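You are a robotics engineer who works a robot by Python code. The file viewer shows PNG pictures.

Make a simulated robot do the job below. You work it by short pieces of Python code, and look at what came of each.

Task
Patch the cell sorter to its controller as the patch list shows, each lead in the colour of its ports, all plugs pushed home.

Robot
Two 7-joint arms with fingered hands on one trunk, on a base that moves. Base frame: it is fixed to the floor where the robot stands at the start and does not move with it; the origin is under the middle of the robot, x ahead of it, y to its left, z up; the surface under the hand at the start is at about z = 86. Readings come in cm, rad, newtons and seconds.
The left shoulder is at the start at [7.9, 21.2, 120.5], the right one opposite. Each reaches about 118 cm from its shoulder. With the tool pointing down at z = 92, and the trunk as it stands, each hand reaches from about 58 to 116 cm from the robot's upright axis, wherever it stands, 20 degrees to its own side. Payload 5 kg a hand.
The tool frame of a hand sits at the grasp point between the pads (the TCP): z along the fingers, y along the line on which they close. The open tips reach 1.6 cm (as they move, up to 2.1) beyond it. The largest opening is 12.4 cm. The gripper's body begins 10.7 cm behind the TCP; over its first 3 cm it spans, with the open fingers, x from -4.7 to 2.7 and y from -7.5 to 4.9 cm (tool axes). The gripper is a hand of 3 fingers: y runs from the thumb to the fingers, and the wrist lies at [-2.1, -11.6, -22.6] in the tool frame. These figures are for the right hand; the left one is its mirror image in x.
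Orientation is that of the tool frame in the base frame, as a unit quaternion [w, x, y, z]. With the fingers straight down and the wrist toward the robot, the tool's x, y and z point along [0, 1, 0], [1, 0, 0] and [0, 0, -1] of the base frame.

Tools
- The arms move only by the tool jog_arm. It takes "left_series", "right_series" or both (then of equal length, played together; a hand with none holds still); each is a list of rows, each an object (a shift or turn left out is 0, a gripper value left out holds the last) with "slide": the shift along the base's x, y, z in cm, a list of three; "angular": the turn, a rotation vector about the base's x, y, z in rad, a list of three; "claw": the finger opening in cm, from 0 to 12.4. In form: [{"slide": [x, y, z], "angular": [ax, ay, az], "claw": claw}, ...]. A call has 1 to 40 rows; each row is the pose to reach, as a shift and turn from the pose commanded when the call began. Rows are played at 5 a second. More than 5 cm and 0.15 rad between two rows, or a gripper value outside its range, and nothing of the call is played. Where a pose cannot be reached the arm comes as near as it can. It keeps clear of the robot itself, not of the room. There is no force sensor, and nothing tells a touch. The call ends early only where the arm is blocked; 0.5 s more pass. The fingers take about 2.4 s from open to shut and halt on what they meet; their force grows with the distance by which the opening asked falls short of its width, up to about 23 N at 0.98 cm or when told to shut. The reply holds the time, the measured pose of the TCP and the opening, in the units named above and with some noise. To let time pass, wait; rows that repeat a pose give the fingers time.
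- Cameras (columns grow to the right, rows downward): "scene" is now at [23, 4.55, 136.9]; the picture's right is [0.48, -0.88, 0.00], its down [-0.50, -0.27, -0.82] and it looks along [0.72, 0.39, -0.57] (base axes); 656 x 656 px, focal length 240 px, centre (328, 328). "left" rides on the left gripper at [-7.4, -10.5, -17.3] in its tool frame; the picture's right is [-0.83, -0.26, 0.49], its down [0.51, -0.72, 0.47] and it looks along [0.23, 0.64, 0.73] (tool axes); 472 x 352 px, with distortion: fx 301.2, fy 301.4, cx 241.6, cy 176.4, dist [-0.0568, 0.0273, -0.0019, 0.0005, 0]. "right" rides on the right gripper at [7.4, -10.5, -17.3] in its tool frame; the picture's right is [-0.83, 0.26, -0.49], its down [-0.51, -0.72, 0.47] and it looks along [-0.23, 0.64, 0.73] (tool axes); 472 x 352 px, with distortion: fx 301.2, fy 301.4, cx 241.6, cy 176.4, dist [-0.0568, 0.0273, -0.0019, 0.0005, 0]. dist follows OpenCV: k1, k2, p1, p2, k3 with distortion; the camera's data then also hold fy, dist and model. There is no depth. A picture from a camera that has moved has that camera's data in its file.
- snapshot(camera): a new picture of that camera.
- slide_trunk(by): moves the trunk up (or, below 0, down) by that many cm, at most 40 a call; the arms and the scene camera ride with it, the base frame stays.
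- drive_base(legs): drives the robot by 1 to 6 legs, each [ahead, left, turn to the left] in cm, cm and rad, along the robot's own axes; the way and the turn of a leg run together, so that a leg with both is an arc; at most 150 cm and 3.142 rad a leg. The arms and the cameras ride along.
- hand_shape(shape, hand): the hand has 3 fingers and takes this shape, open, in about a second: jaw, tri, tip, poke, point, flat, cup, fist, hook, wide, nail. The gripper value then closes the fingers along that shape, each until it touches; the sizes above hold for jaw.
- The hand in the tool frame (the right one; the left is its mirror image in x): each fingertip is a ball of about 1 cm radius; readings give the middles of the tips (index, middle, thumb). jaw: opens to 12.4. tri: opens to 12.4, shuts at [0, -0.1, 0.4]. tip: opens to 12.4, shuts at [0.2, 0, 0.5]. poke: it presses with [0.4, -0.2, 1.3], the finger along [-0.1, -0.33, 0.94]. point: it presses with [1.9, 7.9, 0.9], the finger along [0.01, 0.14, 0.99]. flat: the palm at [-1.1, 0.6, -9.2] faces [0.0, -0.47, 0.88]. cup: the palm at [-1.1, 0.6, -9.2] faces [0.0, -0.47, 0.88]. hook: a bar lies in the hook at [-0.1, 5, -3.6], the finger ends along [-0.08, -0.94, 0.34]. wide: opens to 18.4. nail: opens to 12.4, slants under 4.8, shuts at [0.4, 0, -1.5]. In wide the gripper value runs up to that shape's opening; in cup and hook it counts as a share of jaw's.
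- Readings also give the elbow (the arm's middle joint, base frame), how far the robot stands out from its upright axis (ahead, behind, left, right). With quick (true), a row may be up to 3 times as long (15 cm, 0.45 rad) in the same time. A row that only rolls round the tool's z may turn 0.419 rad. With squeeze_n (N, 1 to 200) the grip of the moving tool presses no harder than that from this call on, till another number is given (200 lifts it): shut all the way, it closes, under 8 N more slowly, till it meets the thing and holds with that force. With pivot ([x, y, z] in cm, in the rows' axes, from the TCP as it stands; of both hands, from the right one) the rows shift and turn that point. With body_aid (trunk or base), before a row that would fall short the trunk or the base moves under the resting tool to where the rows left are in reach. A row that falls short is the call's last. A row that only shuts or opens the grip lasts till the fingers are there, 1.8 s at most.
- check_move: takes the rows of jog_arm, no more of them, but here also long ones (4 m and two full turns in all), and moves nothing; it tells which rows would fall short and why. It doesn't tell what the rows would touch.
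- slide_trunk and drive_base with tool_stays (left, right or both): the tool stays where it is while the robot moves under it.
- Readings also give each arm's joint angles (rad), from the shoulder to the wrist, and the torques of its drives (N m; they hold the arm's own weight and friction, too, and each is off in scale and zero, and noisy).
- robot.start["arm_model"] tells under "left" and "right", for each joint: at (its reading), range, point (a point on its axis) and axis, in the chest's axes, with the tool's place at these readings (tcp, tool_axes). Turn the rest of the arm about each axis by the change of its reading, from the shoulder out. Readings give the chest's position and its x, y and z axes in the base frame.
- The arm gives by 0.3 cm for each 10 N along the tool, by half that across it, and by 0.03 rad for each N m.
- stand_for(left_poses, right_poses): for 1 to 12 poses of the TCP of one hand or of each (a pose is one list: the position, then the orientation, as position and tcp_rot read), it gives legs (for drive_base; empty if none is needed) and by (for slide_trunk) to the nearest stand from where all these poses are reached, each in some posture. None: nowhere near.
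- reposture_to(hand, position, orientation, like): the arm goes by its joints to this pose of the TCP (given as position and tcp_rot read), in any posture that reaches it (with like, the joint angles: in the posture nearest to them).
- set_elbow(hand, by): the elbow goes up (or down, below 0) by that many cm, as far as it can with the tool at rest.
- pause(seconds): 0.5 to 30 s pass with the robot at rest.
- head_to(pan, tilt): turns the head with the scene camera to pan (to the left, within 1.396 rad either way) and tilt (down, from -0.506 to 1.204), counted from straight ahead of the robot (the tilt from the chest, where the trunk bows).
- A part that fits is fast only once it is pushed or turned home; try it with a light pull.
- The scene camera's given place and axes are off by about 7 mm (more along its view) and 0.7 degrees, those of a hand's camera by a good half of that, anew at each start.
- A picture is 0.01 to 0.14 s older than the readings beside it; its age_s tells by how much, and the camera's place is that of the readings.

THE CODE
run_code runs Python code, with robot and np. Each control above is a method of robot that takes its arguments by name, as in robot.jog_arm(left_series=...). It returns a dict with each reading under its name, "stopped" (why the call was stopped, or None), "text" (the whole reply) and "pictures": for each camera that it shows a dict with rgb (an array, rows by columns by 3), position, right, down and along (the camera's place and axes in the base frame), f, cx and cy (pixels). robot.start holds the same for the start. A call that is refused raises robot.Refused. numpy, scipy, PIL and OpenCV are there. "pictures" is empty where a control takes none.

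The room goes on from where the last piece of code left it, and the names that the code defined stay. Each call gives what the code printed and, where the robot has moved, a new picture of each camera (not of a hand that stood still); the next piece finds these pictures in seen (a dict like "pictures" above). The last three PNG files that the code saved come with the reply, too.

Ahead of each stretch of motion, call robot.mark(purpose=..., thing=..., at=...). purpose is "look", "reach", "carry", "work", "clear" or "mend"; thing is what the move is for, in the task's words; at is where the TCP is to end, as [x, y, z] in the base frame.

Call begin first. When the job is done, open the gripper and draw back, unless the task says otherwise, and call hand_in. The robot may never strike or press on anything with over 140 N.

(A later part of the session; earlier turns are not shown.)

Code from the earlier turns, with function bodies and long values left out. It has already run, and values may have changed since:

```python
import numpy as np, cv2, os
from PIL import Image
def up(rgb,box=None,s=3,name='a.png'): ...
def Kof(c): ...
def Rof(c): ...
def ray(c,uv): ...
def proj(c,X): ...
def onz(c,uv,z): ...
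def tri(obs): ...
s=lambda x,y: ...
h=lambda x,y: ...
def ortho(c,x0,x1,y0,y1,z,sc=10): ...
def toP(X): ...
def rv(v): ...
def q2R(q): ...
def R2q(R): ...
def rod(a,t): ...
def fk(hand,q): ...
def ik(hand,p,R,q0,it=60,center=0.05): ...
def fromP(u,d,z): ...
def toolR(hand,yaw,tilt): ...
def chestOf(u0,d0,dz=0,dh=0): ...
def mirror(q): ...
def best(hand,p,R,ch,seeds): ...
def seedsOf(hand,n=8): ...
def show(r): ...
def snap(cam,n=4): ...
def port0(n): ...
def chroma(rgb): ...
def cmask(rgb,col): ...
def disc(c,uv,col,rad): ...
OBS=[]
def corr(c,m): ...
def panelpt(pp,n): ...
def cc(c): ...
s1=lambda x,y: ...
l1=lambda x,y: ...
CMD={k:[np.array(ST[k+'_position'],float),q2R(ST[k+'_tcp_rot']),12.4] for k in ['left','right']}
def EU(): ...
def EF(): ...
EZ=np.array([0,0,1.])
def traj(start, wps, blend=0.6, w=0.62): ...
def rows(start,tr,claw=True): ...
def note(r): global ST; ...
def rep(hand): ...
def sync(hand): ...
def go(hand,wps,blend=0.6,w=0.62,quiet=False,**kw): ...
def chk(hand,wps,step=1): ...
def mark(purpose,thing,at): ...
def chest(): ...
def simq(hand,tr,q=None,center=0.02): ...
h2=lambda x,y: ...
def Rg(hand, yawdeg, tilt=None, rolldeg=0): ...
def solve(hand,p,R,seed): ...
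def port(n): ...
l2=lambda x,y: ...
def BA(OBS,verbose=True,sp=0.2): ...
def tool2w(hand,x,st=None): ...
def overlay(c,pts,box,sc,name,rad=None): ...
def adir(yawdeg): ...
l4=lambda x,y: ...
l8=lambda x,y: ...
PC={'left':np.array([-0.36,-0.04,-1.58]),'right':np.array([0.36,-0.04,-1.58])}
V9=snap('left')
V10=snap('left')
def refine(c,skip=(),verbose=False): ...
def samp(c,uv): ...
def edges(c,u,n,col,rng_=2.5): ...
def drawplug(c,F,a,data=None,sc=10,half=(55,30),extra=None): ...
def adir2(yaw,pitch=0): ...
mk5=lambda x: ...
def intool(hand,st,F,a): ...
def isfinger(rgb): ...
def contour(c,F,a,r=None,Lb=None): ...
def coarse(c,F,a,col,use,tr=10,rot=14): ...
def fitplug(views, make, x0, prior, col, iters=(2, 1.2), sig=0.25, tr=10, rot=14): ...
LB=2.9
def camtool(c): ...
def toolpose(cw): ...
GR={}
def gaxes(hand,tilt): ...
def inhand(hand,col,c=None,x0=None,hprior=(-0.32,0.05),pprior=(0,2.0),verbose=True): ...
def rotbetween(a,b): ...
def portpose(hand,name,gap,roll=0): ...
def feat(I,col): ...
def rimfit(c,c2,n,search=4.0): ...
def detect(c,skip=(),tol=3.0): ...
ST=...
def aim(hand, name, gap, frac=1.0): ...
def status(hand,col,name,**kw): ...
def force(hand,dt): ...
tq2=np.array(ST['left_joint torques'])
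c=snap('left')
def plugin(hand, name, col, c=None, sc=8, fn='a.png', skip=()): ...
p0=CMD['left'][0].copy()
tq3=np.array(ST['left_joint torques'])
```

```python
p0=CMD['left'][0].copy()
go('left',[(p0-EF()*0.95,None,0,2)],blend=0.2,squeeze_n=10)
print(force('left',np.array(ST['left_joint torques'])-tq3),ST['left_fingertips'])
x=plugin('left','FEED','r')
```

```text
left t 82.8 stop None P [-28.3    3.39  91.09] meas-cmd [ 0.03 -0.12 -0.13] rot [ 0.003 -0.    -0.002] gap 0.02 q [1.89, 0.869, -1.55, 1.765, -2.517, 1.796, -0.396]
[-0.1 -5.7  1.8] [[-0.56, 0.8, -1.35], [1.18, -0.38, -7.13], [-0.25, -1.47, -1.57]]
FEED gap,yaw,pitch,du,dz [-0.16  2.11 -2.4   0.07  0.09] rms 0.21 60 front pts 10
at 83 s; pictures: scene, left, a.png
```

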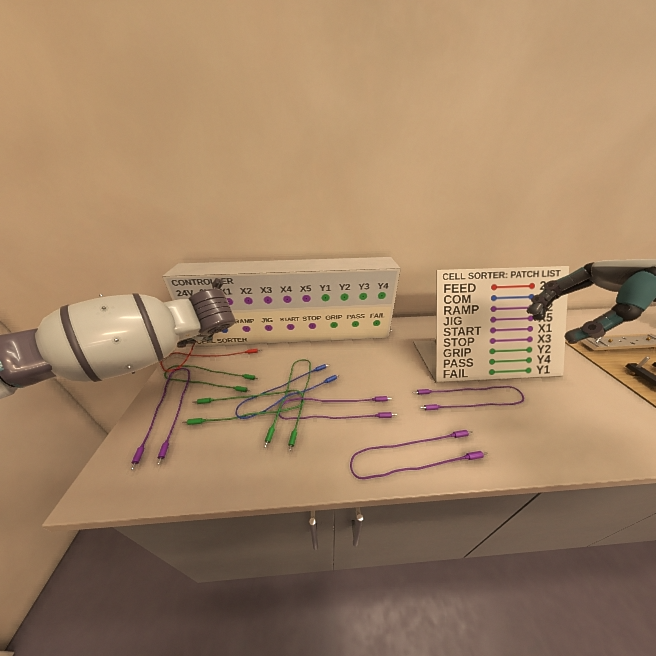

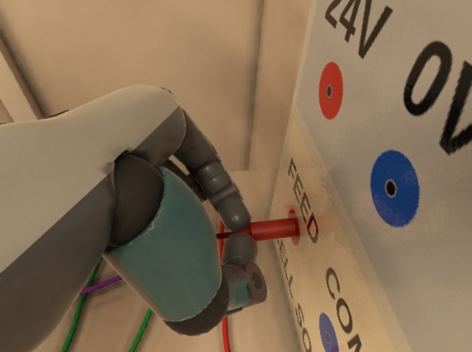

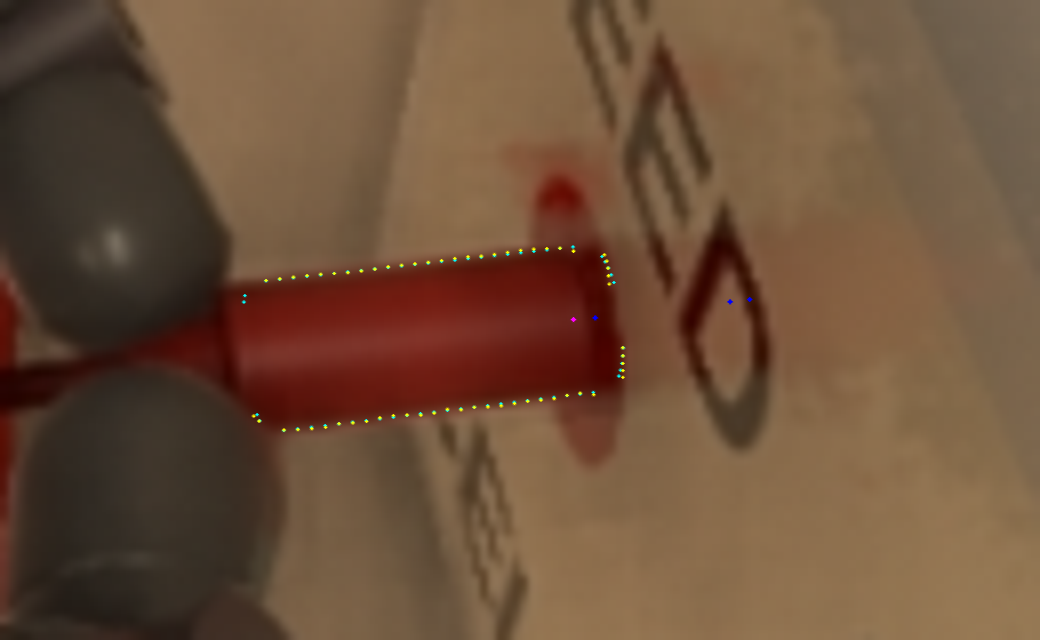

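```python
DONE=['FEED']
mark('clear','red lead at FEED',fromP(-25,7,97))
p0=CMD['left'][0].copy();R0_=CMD['left'][1]
go('left',[(p0,None,2.4,2,0.5),(p0+EZ*3.5-EF()*1.5,None,2.4,8),(fromP(-17,7,95),Rg('left',0,45),1.0,12)],blend=0.4,squeeze_n=5)
c=snap('left');up(c['rgb'],None,2.5,'a.png');V14=c
up(snap('scene',4)['rgb'],(130,280,370,440),5,'b.png')
```

```text
left t 86.8 stop None P [-16.99   7.    94.96] meas-cmd [ 0.01  0.   -0.04] rot [ 0.    -0.003  0.001] gap 1.16 q [2.143, 0.77, -1.897, 1.979, -2.503, 1.778, -0.037]
at 87 s; pictures: scene, left, a.png, b.png
```

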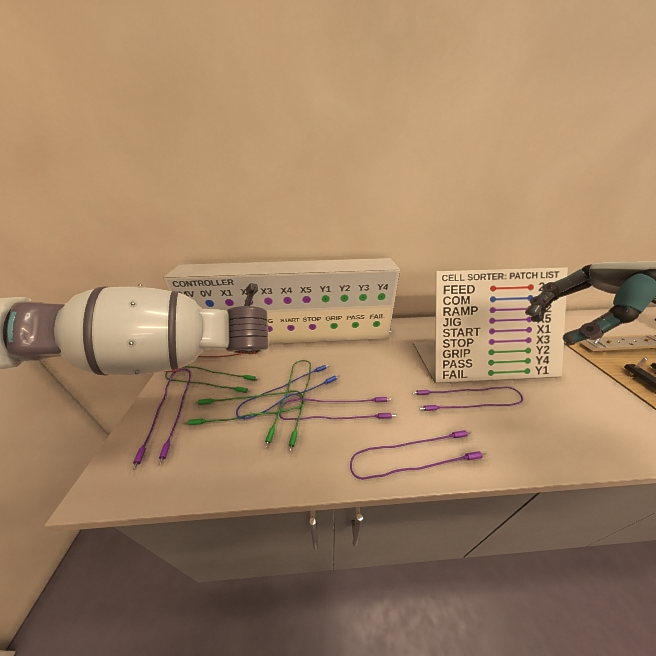

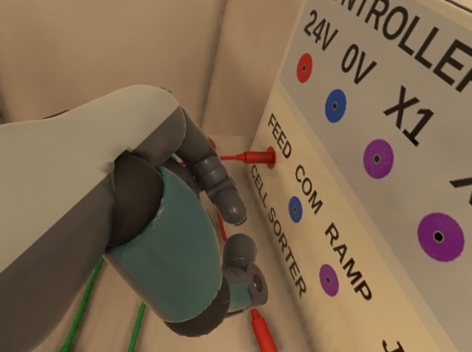

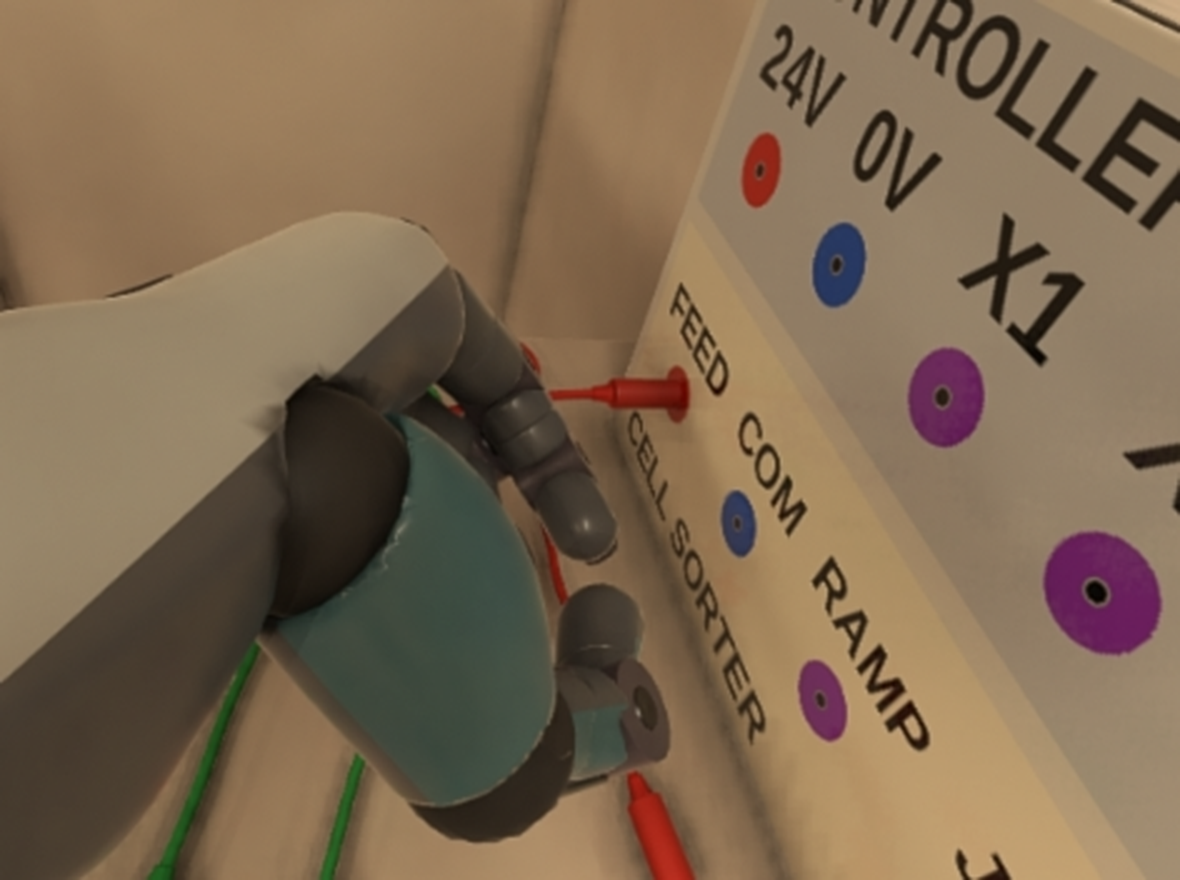

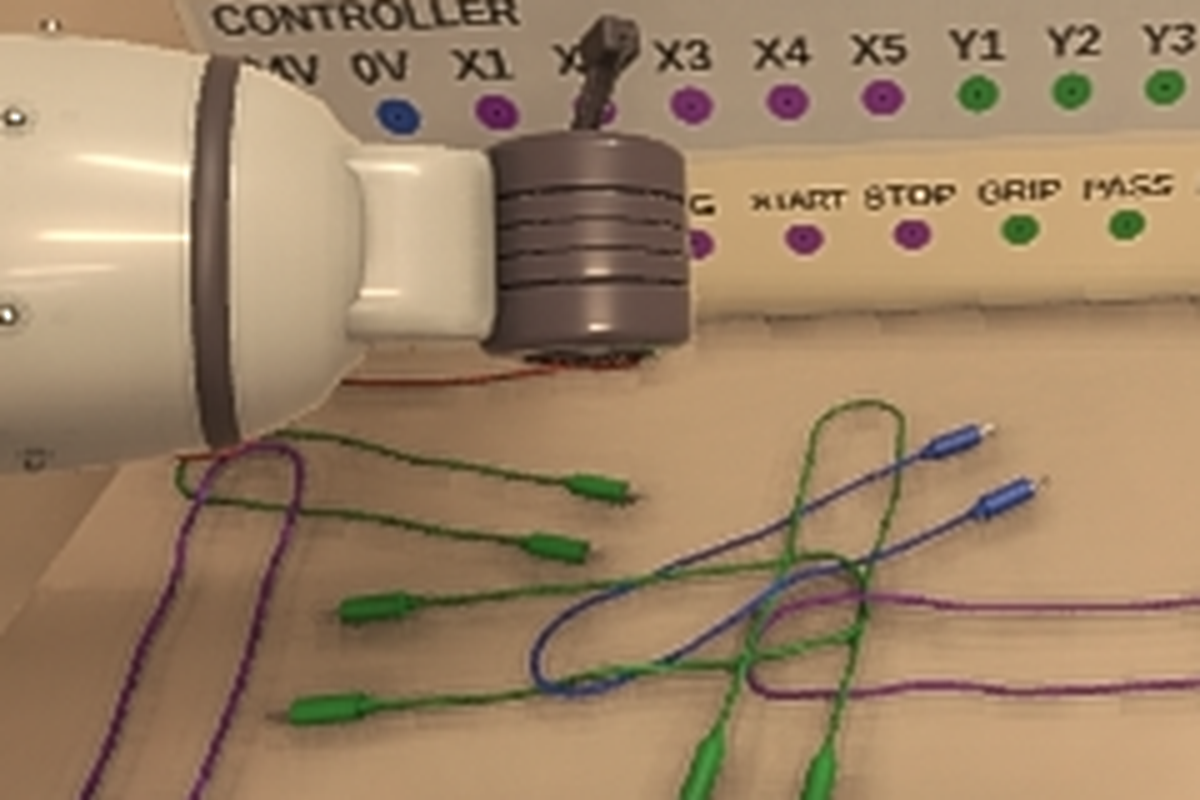

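```python
OBS.append((V14,detect(V14,skip=DONE)))
PP,MNT=BA(OBS);C0=np.array([PP[0],PP[1],0]);hd=PP[2]
ZT=PP[4]-6.44;print(ZT)
def lying(views,col,u,d,yaw,tr=10,rot=14,fn='a.png',zs=0.03):
    mk=lambda x:(fromP(x[0],x[1],x[3]),adir(x[2]))
    x0=np.array([u,d,yaw,ZT+0.6])
    x,sd,data,rms=fitplug([(c,0) for c in views],mk,x0,lambda x:(x-x0)/[1.5,1.5,20,zs],col,tr=tr,rot=rot)
    print('front face u,d,yaw,z',x.round(2),'sd',sd.round(2),'rms',round(rms,2),[int(k[1].sum()) for k in data])
    ims=[]
    for c,k in zip(views,data):
        D=np.linalg.norm(c['position']-mk(x)[0]);hf=40 if D<36 else 20
        ims.append(drawplug(c,mk(x)[0]-0*mk(x)[1],mk(x)[1],k[2],sc=280//hf,half=(hf,hf)))
    Image.fromarray(np.hstack(ims)).save(fn);return x
C14=refine(V14,DONE);A,B=onz(C14,(645/2.5,796/2.5),86.8),onz(C14,(675/2.5,878/2.5),86.8);print(toP(A),toP(B))
yw=np.degrees(np.arctan2(*(B-A)[[1,0]])-hd);F=toP(A+adir(yw)*LB);print(yw,F)
CR=refine(snap('right'),DONE)
x=lying([C14,CR],'r',F[0],F[1],yw,tr=4,rot=6)
```

```text
panel [ 91.285  54.793   0.299 102.664  92.655   5.698   7.001  -0.001] [0.049 0.049 0.001 0.101 0.101 0.003 0.004 0.005]
scene [ 0.179  0.306 -0.584  0.002  0.     0.01 ] [0.179 0.23  0.113 0.003 0.002 0.001]
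left [-0.355 -0.173  0.069 -0.004  0.001  0.   ] [0.051 0.077 0.08  0.001 0.001 0.001]
right [-0.122  0.287  0.79  -0.002  0.     0.004] [0.097 0.119 0.109 0.002 0.002 0.001]
cost 23.659106458447866 389 last view [-0.028 -0.055 -0.038  0.     0.     0.   ]
86.21475597015726
[-13.931   4.22   86.8  ] [-11.234   4.031  86.8  ]
-85.98387456425372 [-11.039   4.017  86.8  ]
front face u,d,yaw,z [-10.95   4.05 -83.86  86.8 ] sd [0.01 0.01 0.25 0.02] rms 0.17 [50, 60]
at 87 s; pictures: a.png
```

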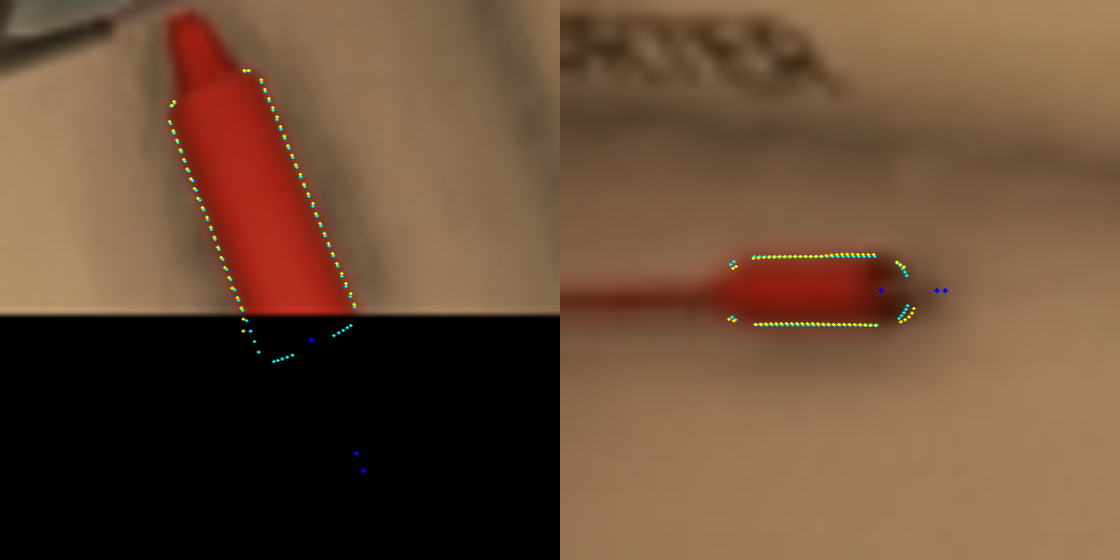

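```python
def tcp(hand,pinch,R): return np.array(pinch)-R@PC[hand]
Rk=Rg('left',10,38);hr=ZT+1.08
Rv=Rg('left',-80,38)
pview=tcp('left',fromP(-12.9,10.2,ZT+4.3)-adir(-80)*4.5,Rv)
W=[(tcp('left',fromP(-13,2.4,hr+3.2),Rk),Rk,0.2,9),(tcp('left',fromP(-12.9,2.05,hr),Rk),None,0.2,5),(None,None,0.2,1,0.25),(tcp('left',fromP(-12.9,8.3,hr),Rk),None,0.2,5),(None,None,0.2,1,0.15),(tcp('left',fromP(-13.2,8.3,hr+3),Rk),None,0.5,8),(pview,Rv,2.4,10)]
r=chk('left',W)
if 'every row' in r['text']:
    mark('work','red lead, draw its second plug away from the panel',W[3][0])
    go('left',W,blend=0.35)
    c=snap('left');up(c['rgb'],None,2.5,'a.png')
    up(snap('scene',4)['rgb'],(130,280,370,440),5,'b.png')
```

```text
35 rows; every row is in reach
left fingertips at the last pose, as now bent (base frame): [[77.1, 68.6, 90.6], [73.6, 71.4, 92.7], [74.2, 67.5, 90.6]]
left t 93.9 stop None P [-16.66  10.87  89.06] meas-cmd [0.   0.05 0.01] rot [0.    0.002 0.   ] gap 2.27 q [2.292, 1.145, -2.159, 1.918, -2.25, 0.353, -1.471]
at 94 s; pictures: scene, left, a.png, b.png
```

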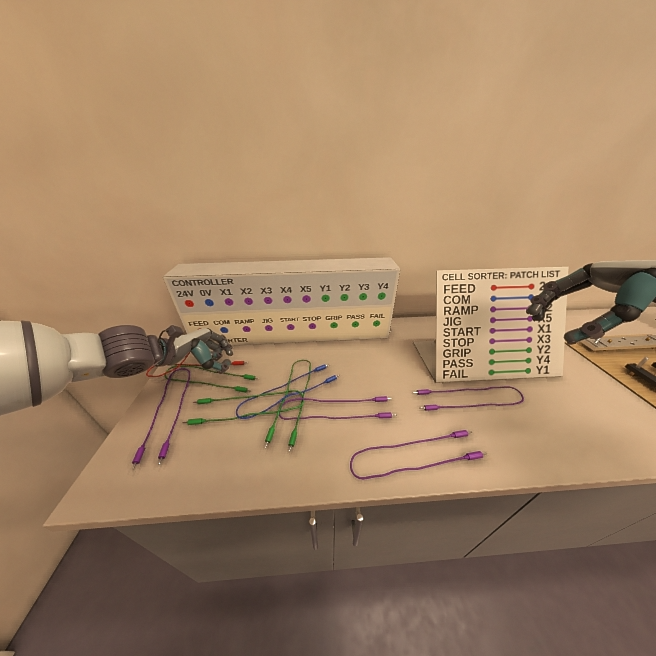

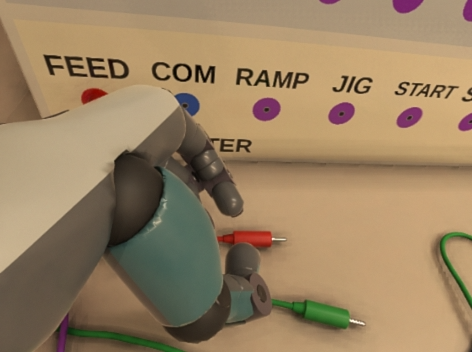

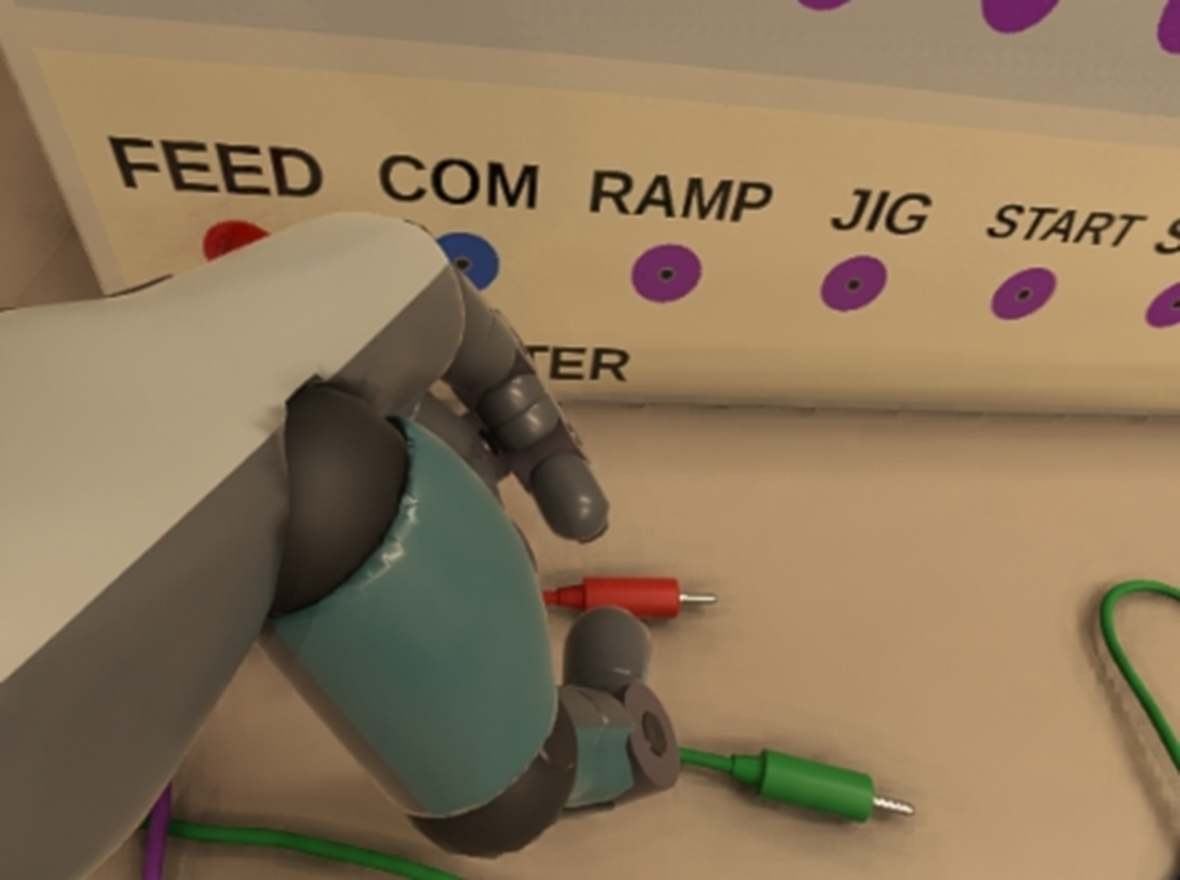

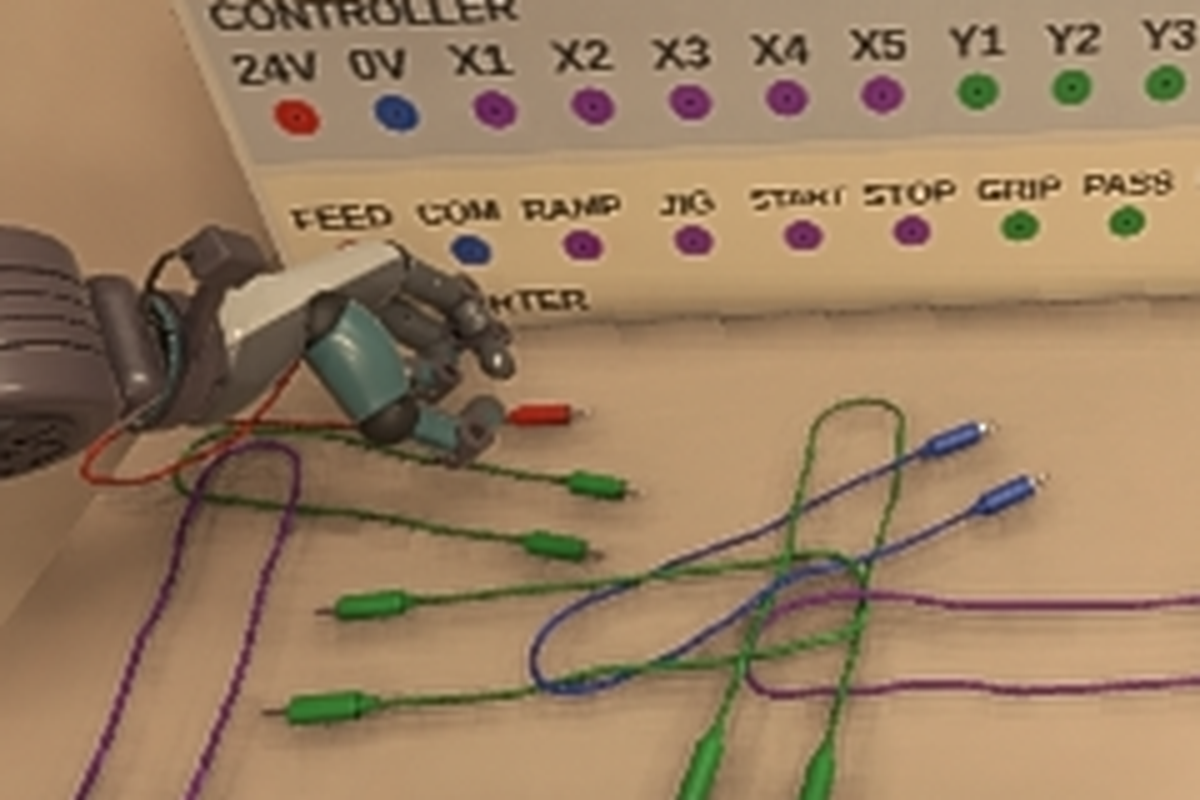

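```python
def guess(cw,uvrear,uvfront):
    A,B=onz(cw,uvrear,ZT+0.6),onz(cw,uvfront,ZT+0.6);yw=(np.degrees(np.arctan2(*(B-A)[[1,0]])-hd)+180)%360-180;F=toP((A+B)/2+adir(yw)*LB/2);return F[0],F[1],yw
SG={'left':1,'right':-1}
def grasp(hand,col,x,cw=None,tilt=38,back=1.95,press=0.12,opening=2.4,thing=''):
    u,d,yw=x[:3];R=Rg(hand,yw+6.5*SG[hand],tilt)
    off=np.zeros(3)
    if cw is not None:
        pw,Rw=toolpose(cw);off=CMD[hand][0]-pw;print('cmd-cam',off.round(2));off=0.7*off
    pin=fromP(u,d,ZT+0.85-press)-adir(yw)*back+R@np.array([0,0.1,0])*0
    pg=tcp(hand,pin,R)+off
    mark('reach',thing,pg)
    ok=go(hand,[(pg+EZ*1.9,R,opening,7),(pg,None,opening,3)],blend=0.3,squeeze_n=5)
    print(ST[hand+'_fingertips']);GR[hand]=dict(tilt=tilt,tq=np.array(ST[hand+'_joint torques']))
    return ok
def shut(hand,sq=5):
    r=robot.jog_arm(**{hand+'_series':[dict(claw=0)]},squeeze_n=sq);note(r);CMD[hand][2]=0
    print('shut: t',ST['clock'],'gap',ST[hand+'_finger_gap'],ST[hand+'_fingertips'])
cw=refine(c,DONE);x=lying([cw],'r',*guess(cw,(585/2.5,597/2.5),(678/2.5,598/2.5)),tr=4,rot=6)
grasp('left','r',x,cw,thing='red lead, second plug')
up(snap('left',2)['rgb'],(170,150,330,320),4,'b.png')
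```

```text
front face u,d,yaw,z [-14.06   9.38 -91.71  86.84] sd [0.01 0.02 0.31 0.04] rms 0.23 [47]
cmd-cam [ 0.04 -0.05 -0.02]
left t 95.6 stop None P [-15.19   9.32  85.7 ] meas-cmd [0.1  0.11 0.24] rot [-0.001  0.001  0.001] gap 2.3 q [2.224, 1.07, -2.162, 1.813, -2.107, 0.241, -1.66]
[[-0.56, 2.14, -1.31], [1.26, -0.34, -5.74], [-0.27, -2.21, -1.81]]
at 96 s; pictures: scene, left, a.png, b.png
```

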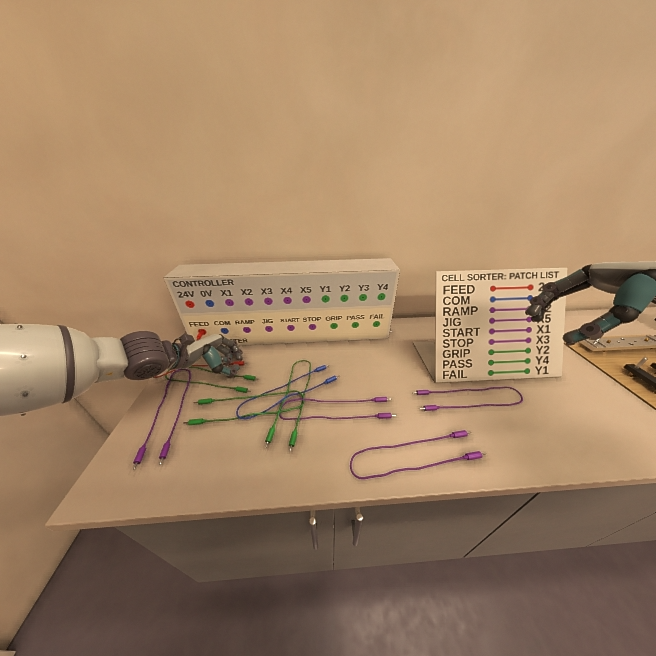

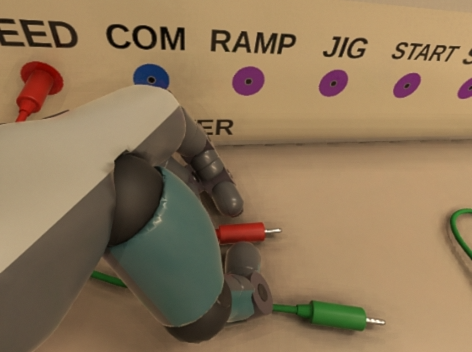

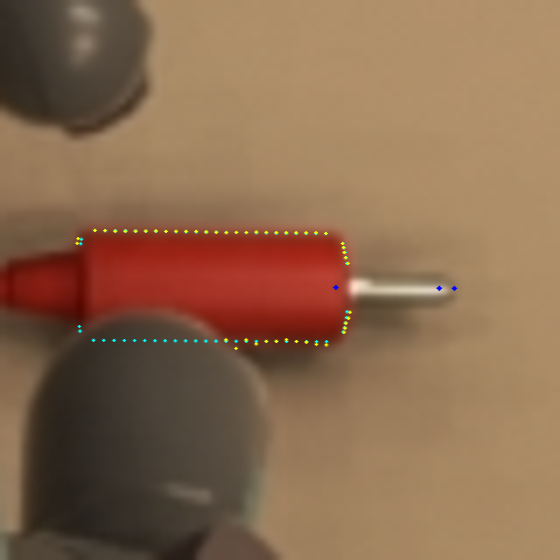

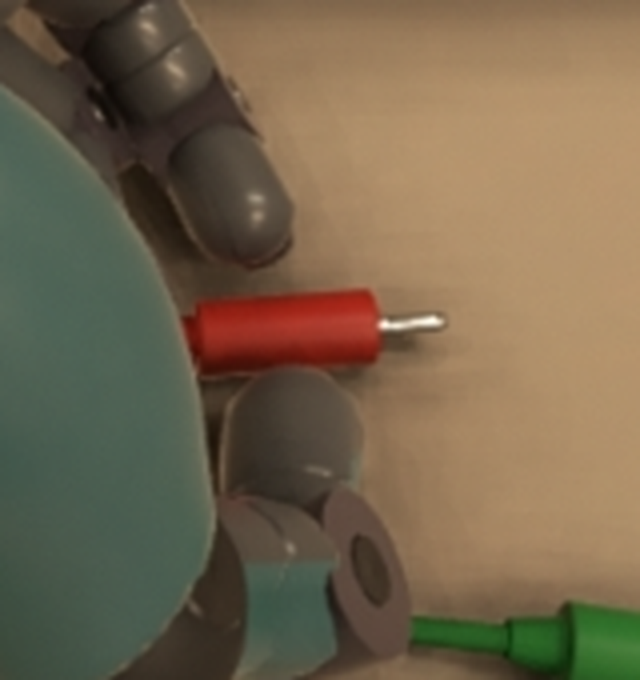

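```python
c=snap('left');print(toP(toolpose(refine(c,DONE))[0]),toP(toolpose(refine(V10))[0]),toP(toolpose(refine(V9))[0]))
shut('left')
g=inhand('left','r');up(g['c']['rgb'],(190,190,310,280),6,'a.png')
mark('carry','red lead, second plug to 24V',port('24V')-EF()*1.5)
go('left',[(CMD['left'][0]+EZ*2.2,None,0,4)],blend=0.3)
g=inhand('left','r');up(g['c']['rgb'],(190,190,310,280),6,'b.png')
```

```text
[-15.323   9.312  85.706] [-9.239  9.214 85.645] [-9.26   9.194 85.692]
shut: t 96.4 gap 1.17 [[-0.6, 1.41, -1.38], [1.26, -0.34, -5.74], [-0.49, -1.86, -1.64]]
in hand: ahead,y,up,yaw,pitch [ 1.7   0.06 -0.3  -7.88  0.06] sd [0.02 0.03 0.05 1.19 1.74] rms 0.3 n 35 tips [[-0.6, 1.41, -1.38], [-0.49, -1.86, -1.64]]
left t 98.4 stop None P [-15.33   9.04  87.73] meas-cmd [-0.04 -0.16  0.07] rot [ 0.    -0.001 -0.001] gap 0.44 q [2.253, 1.087, -2.143, 1.833, -2.021, 0.276, -1.738]
in hand: ahead,y,up,yaw,pitch [  1.75   0.17  -0.29 -10.75   0.49] sd [0.02 0.04 0.05 1.15 1.75] rms 0.31 n 38 tips [[-0.56, 0.96, -1.42], [-0.31, -1.69, -1.57]]
at 98 s; pictures: scene, left, a.png, b.png
```

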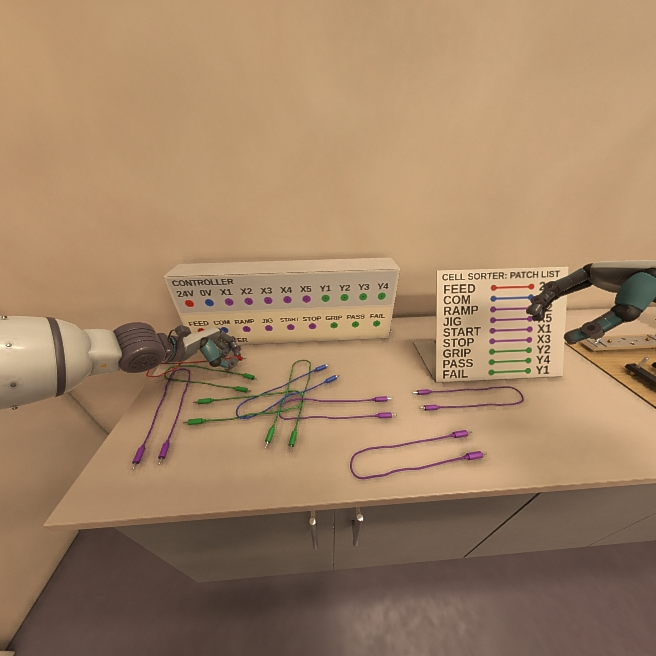

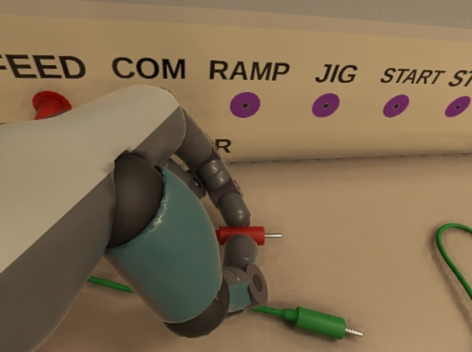

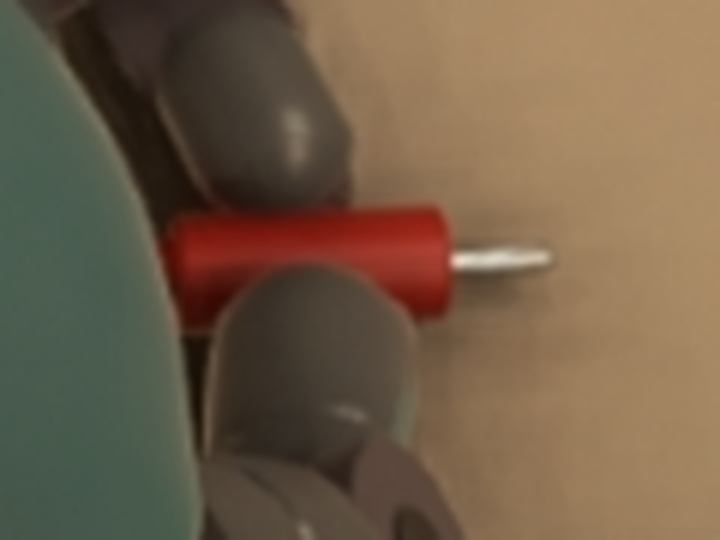

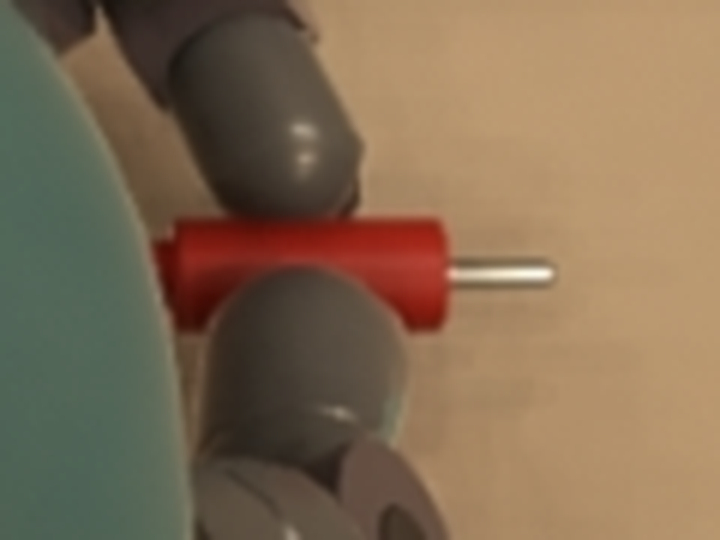

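```python
pI,RI=portpose('left','24V',1.2)
W=[(fromP(-18,12,96),Rg('left',-60,38),0,12),(pI-EF()*3.5+EU()*1.0,RI,None,14),(pI,None,None,6)]
r=chk('left',W+[(pI+EF()*3,None,None,6)])
if 'every row' in r['text']:
    go('left',W,squeeze_n=11)
    g=status('left','r','24V')
    up(snap('scene',2)['rgb'],(130,240,370,440),4,'b.png')
```

```text
23 rows; every row is in reach
left fingertips at the last pose, as now bent (base frame): [[81.2, 82.8, 103.0], [77.8, 79.4, 105.9], [82.2, 80.2, 103.0]]
left t 102.7 stop None P [-28.87   3.84 101.49] meas-cmd [-0.07  0.01 -0.01] rot [0. 0. 0.] gap 0.35 q [2.189, 0.874, -1.763, 1.808, -2.342, 1.826, -0.276]
in hand: ahead,y,up,yaw,pitch [ 1.77  0.08 -0.3  -6.04  2.17] sd [0.02 0.03 0.05 1.42 2.19] rms 0.29 n 34 tips [[-0.56, 0.96, -1.42], [-0.3, -1.61, -1.58]]
['24V', '0V'] [ 0.054 -0.001  0.002  0.     0.001  0.   ] 0.06589778095809606
tip-port u,d,z [-0.21  1.13  0.07] axis yaw,pitch [4.8 1.7] tool(cam)-cmd [ 0.01 -0.07 -0.  ]
at 104 s; pictures: scene, left, a.png, b.png
```

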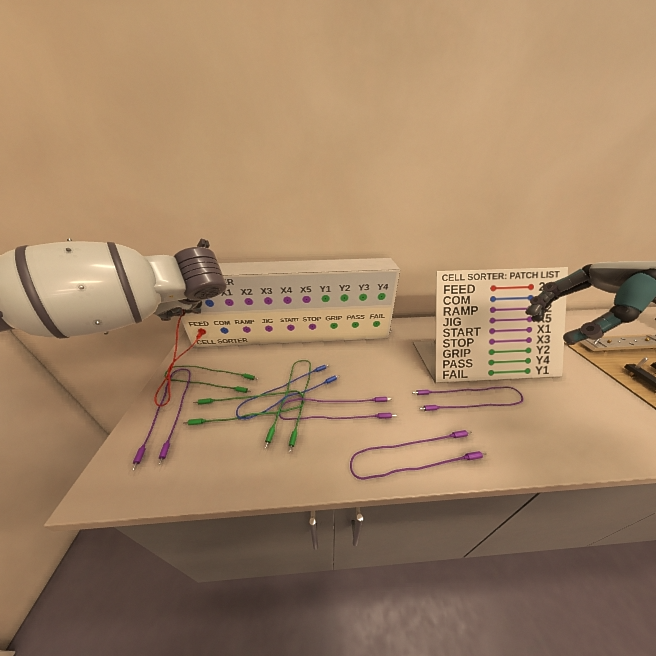

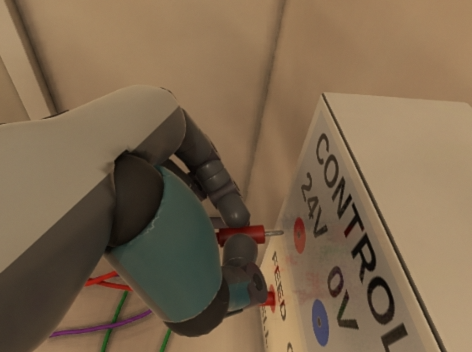

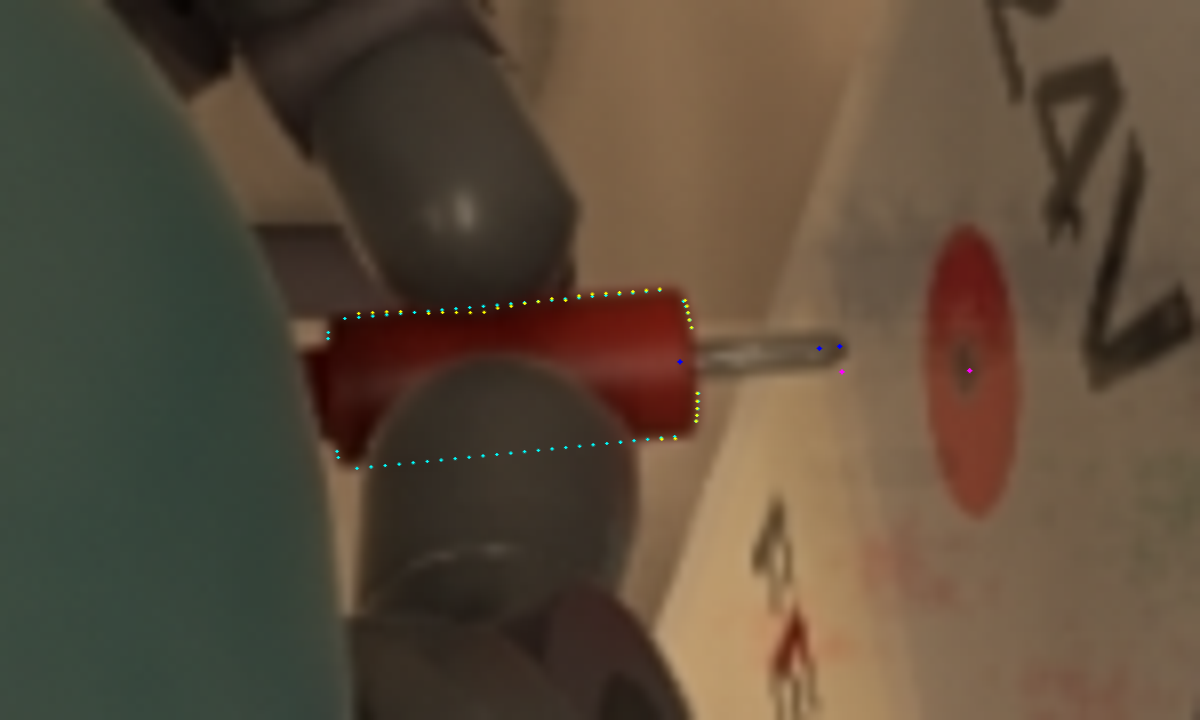

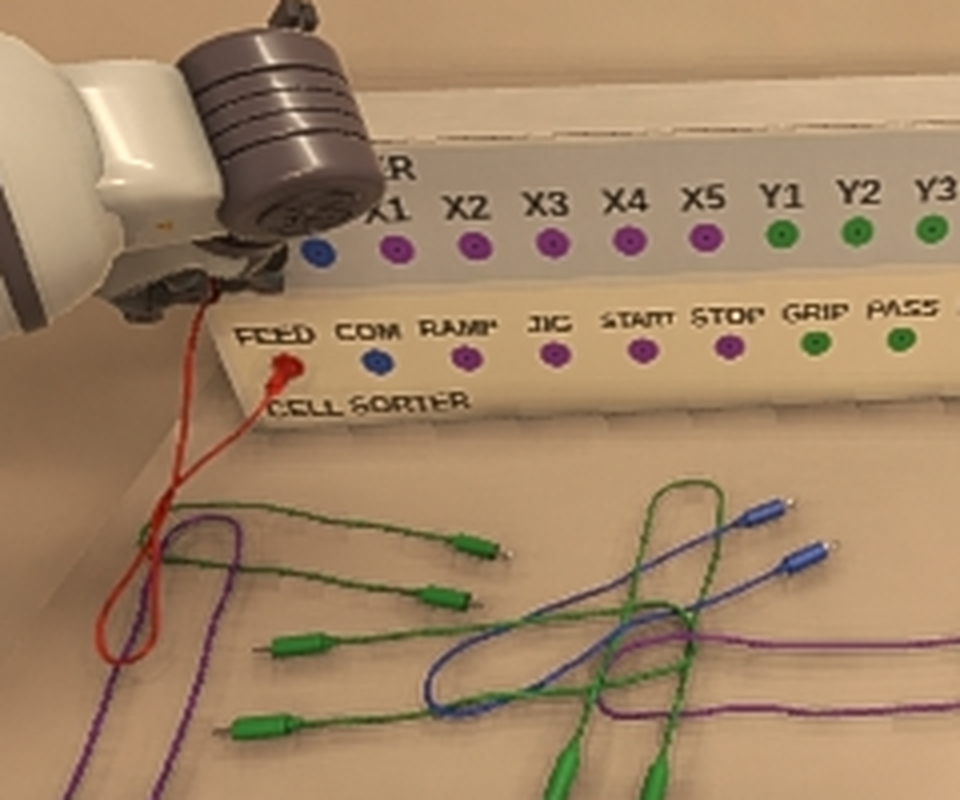

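```python
def feed(hand,name,col,thing,depth=1.0,frac=1.0,**kw):
    p1,R1_=aim(hand,name,0.55,frac);p2,_=aim(hand,name,-depth,frac)
    mark('work',thing+', push the plug into '+name,p2)
    GR[hand]['tq']=np.array(ST[hand+'_joint torques'])
    go(hand,[(p1,R1_,0,2.5),(p2,None,0,2)],blend=0.3,w=0.25)
    return status(hand,col,name,**kw)
_rf0=refine
def refine(c,skip=(),verbose=False): return _rf0(c,tuple(skip)+tuple(DONE),verbose)
g=feed('left','24V','r','red lead')
```

```text
left t 105.9 stop None P [-28.73   1.88 101.66] meas-cmd [0.07 0.16 0.15] rot [ 0.005 -0.001 -0.   ] gap 0.32 q [2.194, 0.873, -1.765, 1.77, -2.351, 1.751, -0.38]
in hand: ahead,y,up,yaw,pitch [ 1.42  0.13 -0.31 -4.06  1.74] sd [0.02 0.03 0.05 1.28 2.04] rms 0.18 n 27 tips [[-0.57, 0.94, -1.2], [-0.22, -1.61, -1.66]]
['24V', '0V'] [ 0.09   0.064  0.058 -0.     0.001  0.   ] 0.1518601909368158
tip-port u,d,z [-0.07 -0.52 -0.08] axis yaw,pitch [ 2.  -0.3] tool(cam)-cmd [0.07 0.07 0.02]
at 106 s; pictures: scene, left, a.png
```

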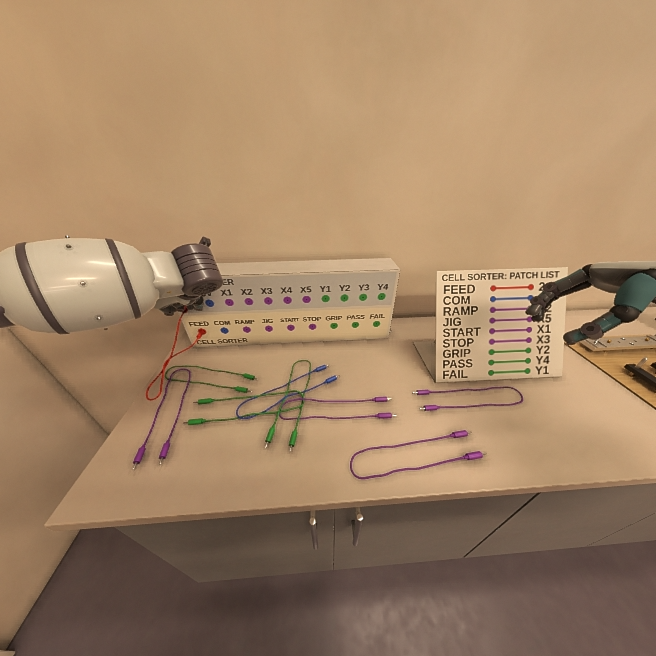

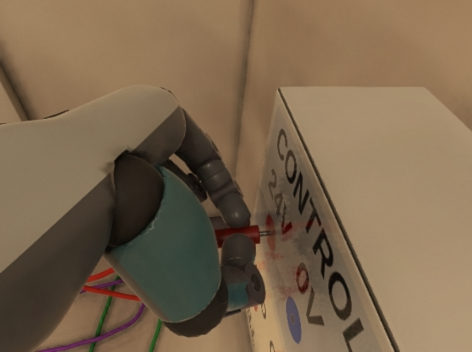

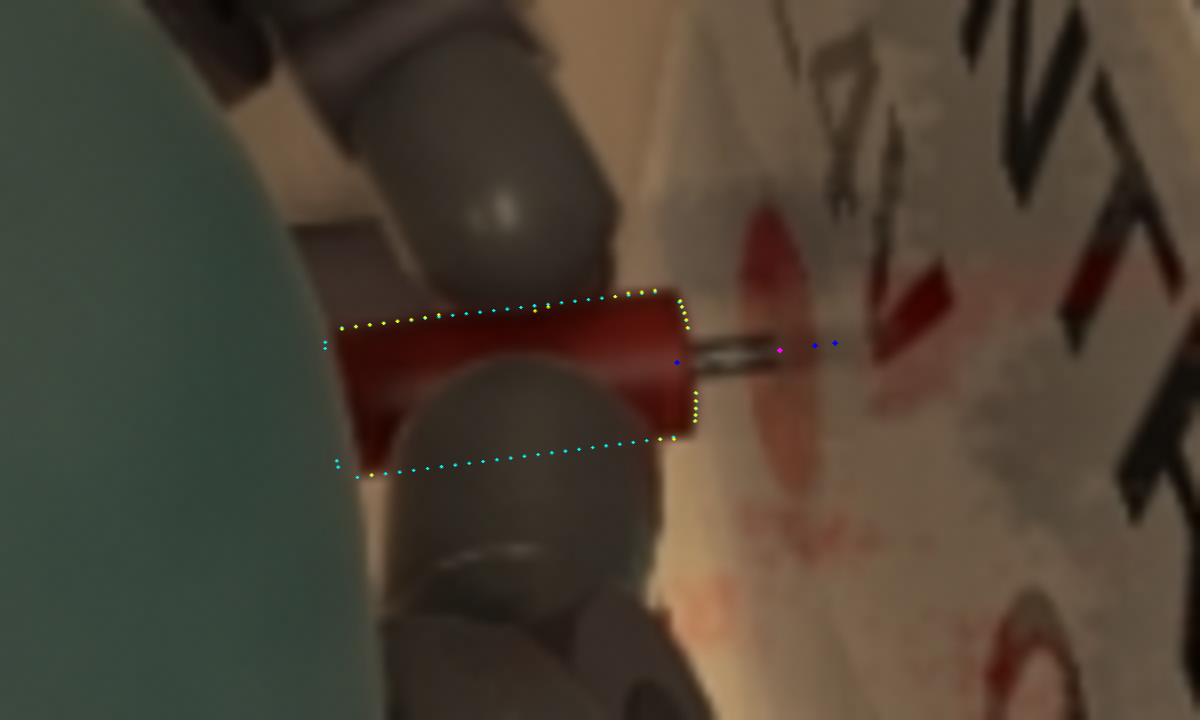

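```python
tq=np.array(ST['left_joint torques'])
go('left',[(None,None,0,2,0.2),(CMD['left'][0]+EF()*0.6,None,0,1.5)],blend=0.2,squeeze_n=200)
print(force('left',np.array(ST['left_joint torques'])-tq),force('left',np.array(ST['left_joint torques'])-GR['left']['tq']))
g=status('left','r','24V')
```

```text
left t 107.5 stop None P [-28.72   1.48 101.66] meas-cmd [0.08 0.35 0.15] rot [ 0.006 -0.001 -0.004] gap 0.22 q [2.192, 0.866, -1.763, 1.758, -2.351, 1.747, -0.386]
[-0.9  4.7  0.5] [-0.4  8.1  1.1]
in hand: ahead,y,up,yaw,pitch [ 1.31 -0.04 -0.32 -7.64  0.86] sd [0.02 0.03 0.05 1.38 1.93] rms 0.25 n 22 tips [[-0.7, 1.12, -1.38], [-0.12, -1.49, -1.64]]
['24V', '0V'] [-0.062  0.036  0.049 -0.    -0.     0.   ] 0.07986056913389916
tip-port u,d,z [ 0.18 -0.7  -0.03] axis yaw,pitch [-1.7 -1.2] tool(cam)-cmd [0.12 0.34 0.05]
at 108 s; pictures: scene, left, a.png
```

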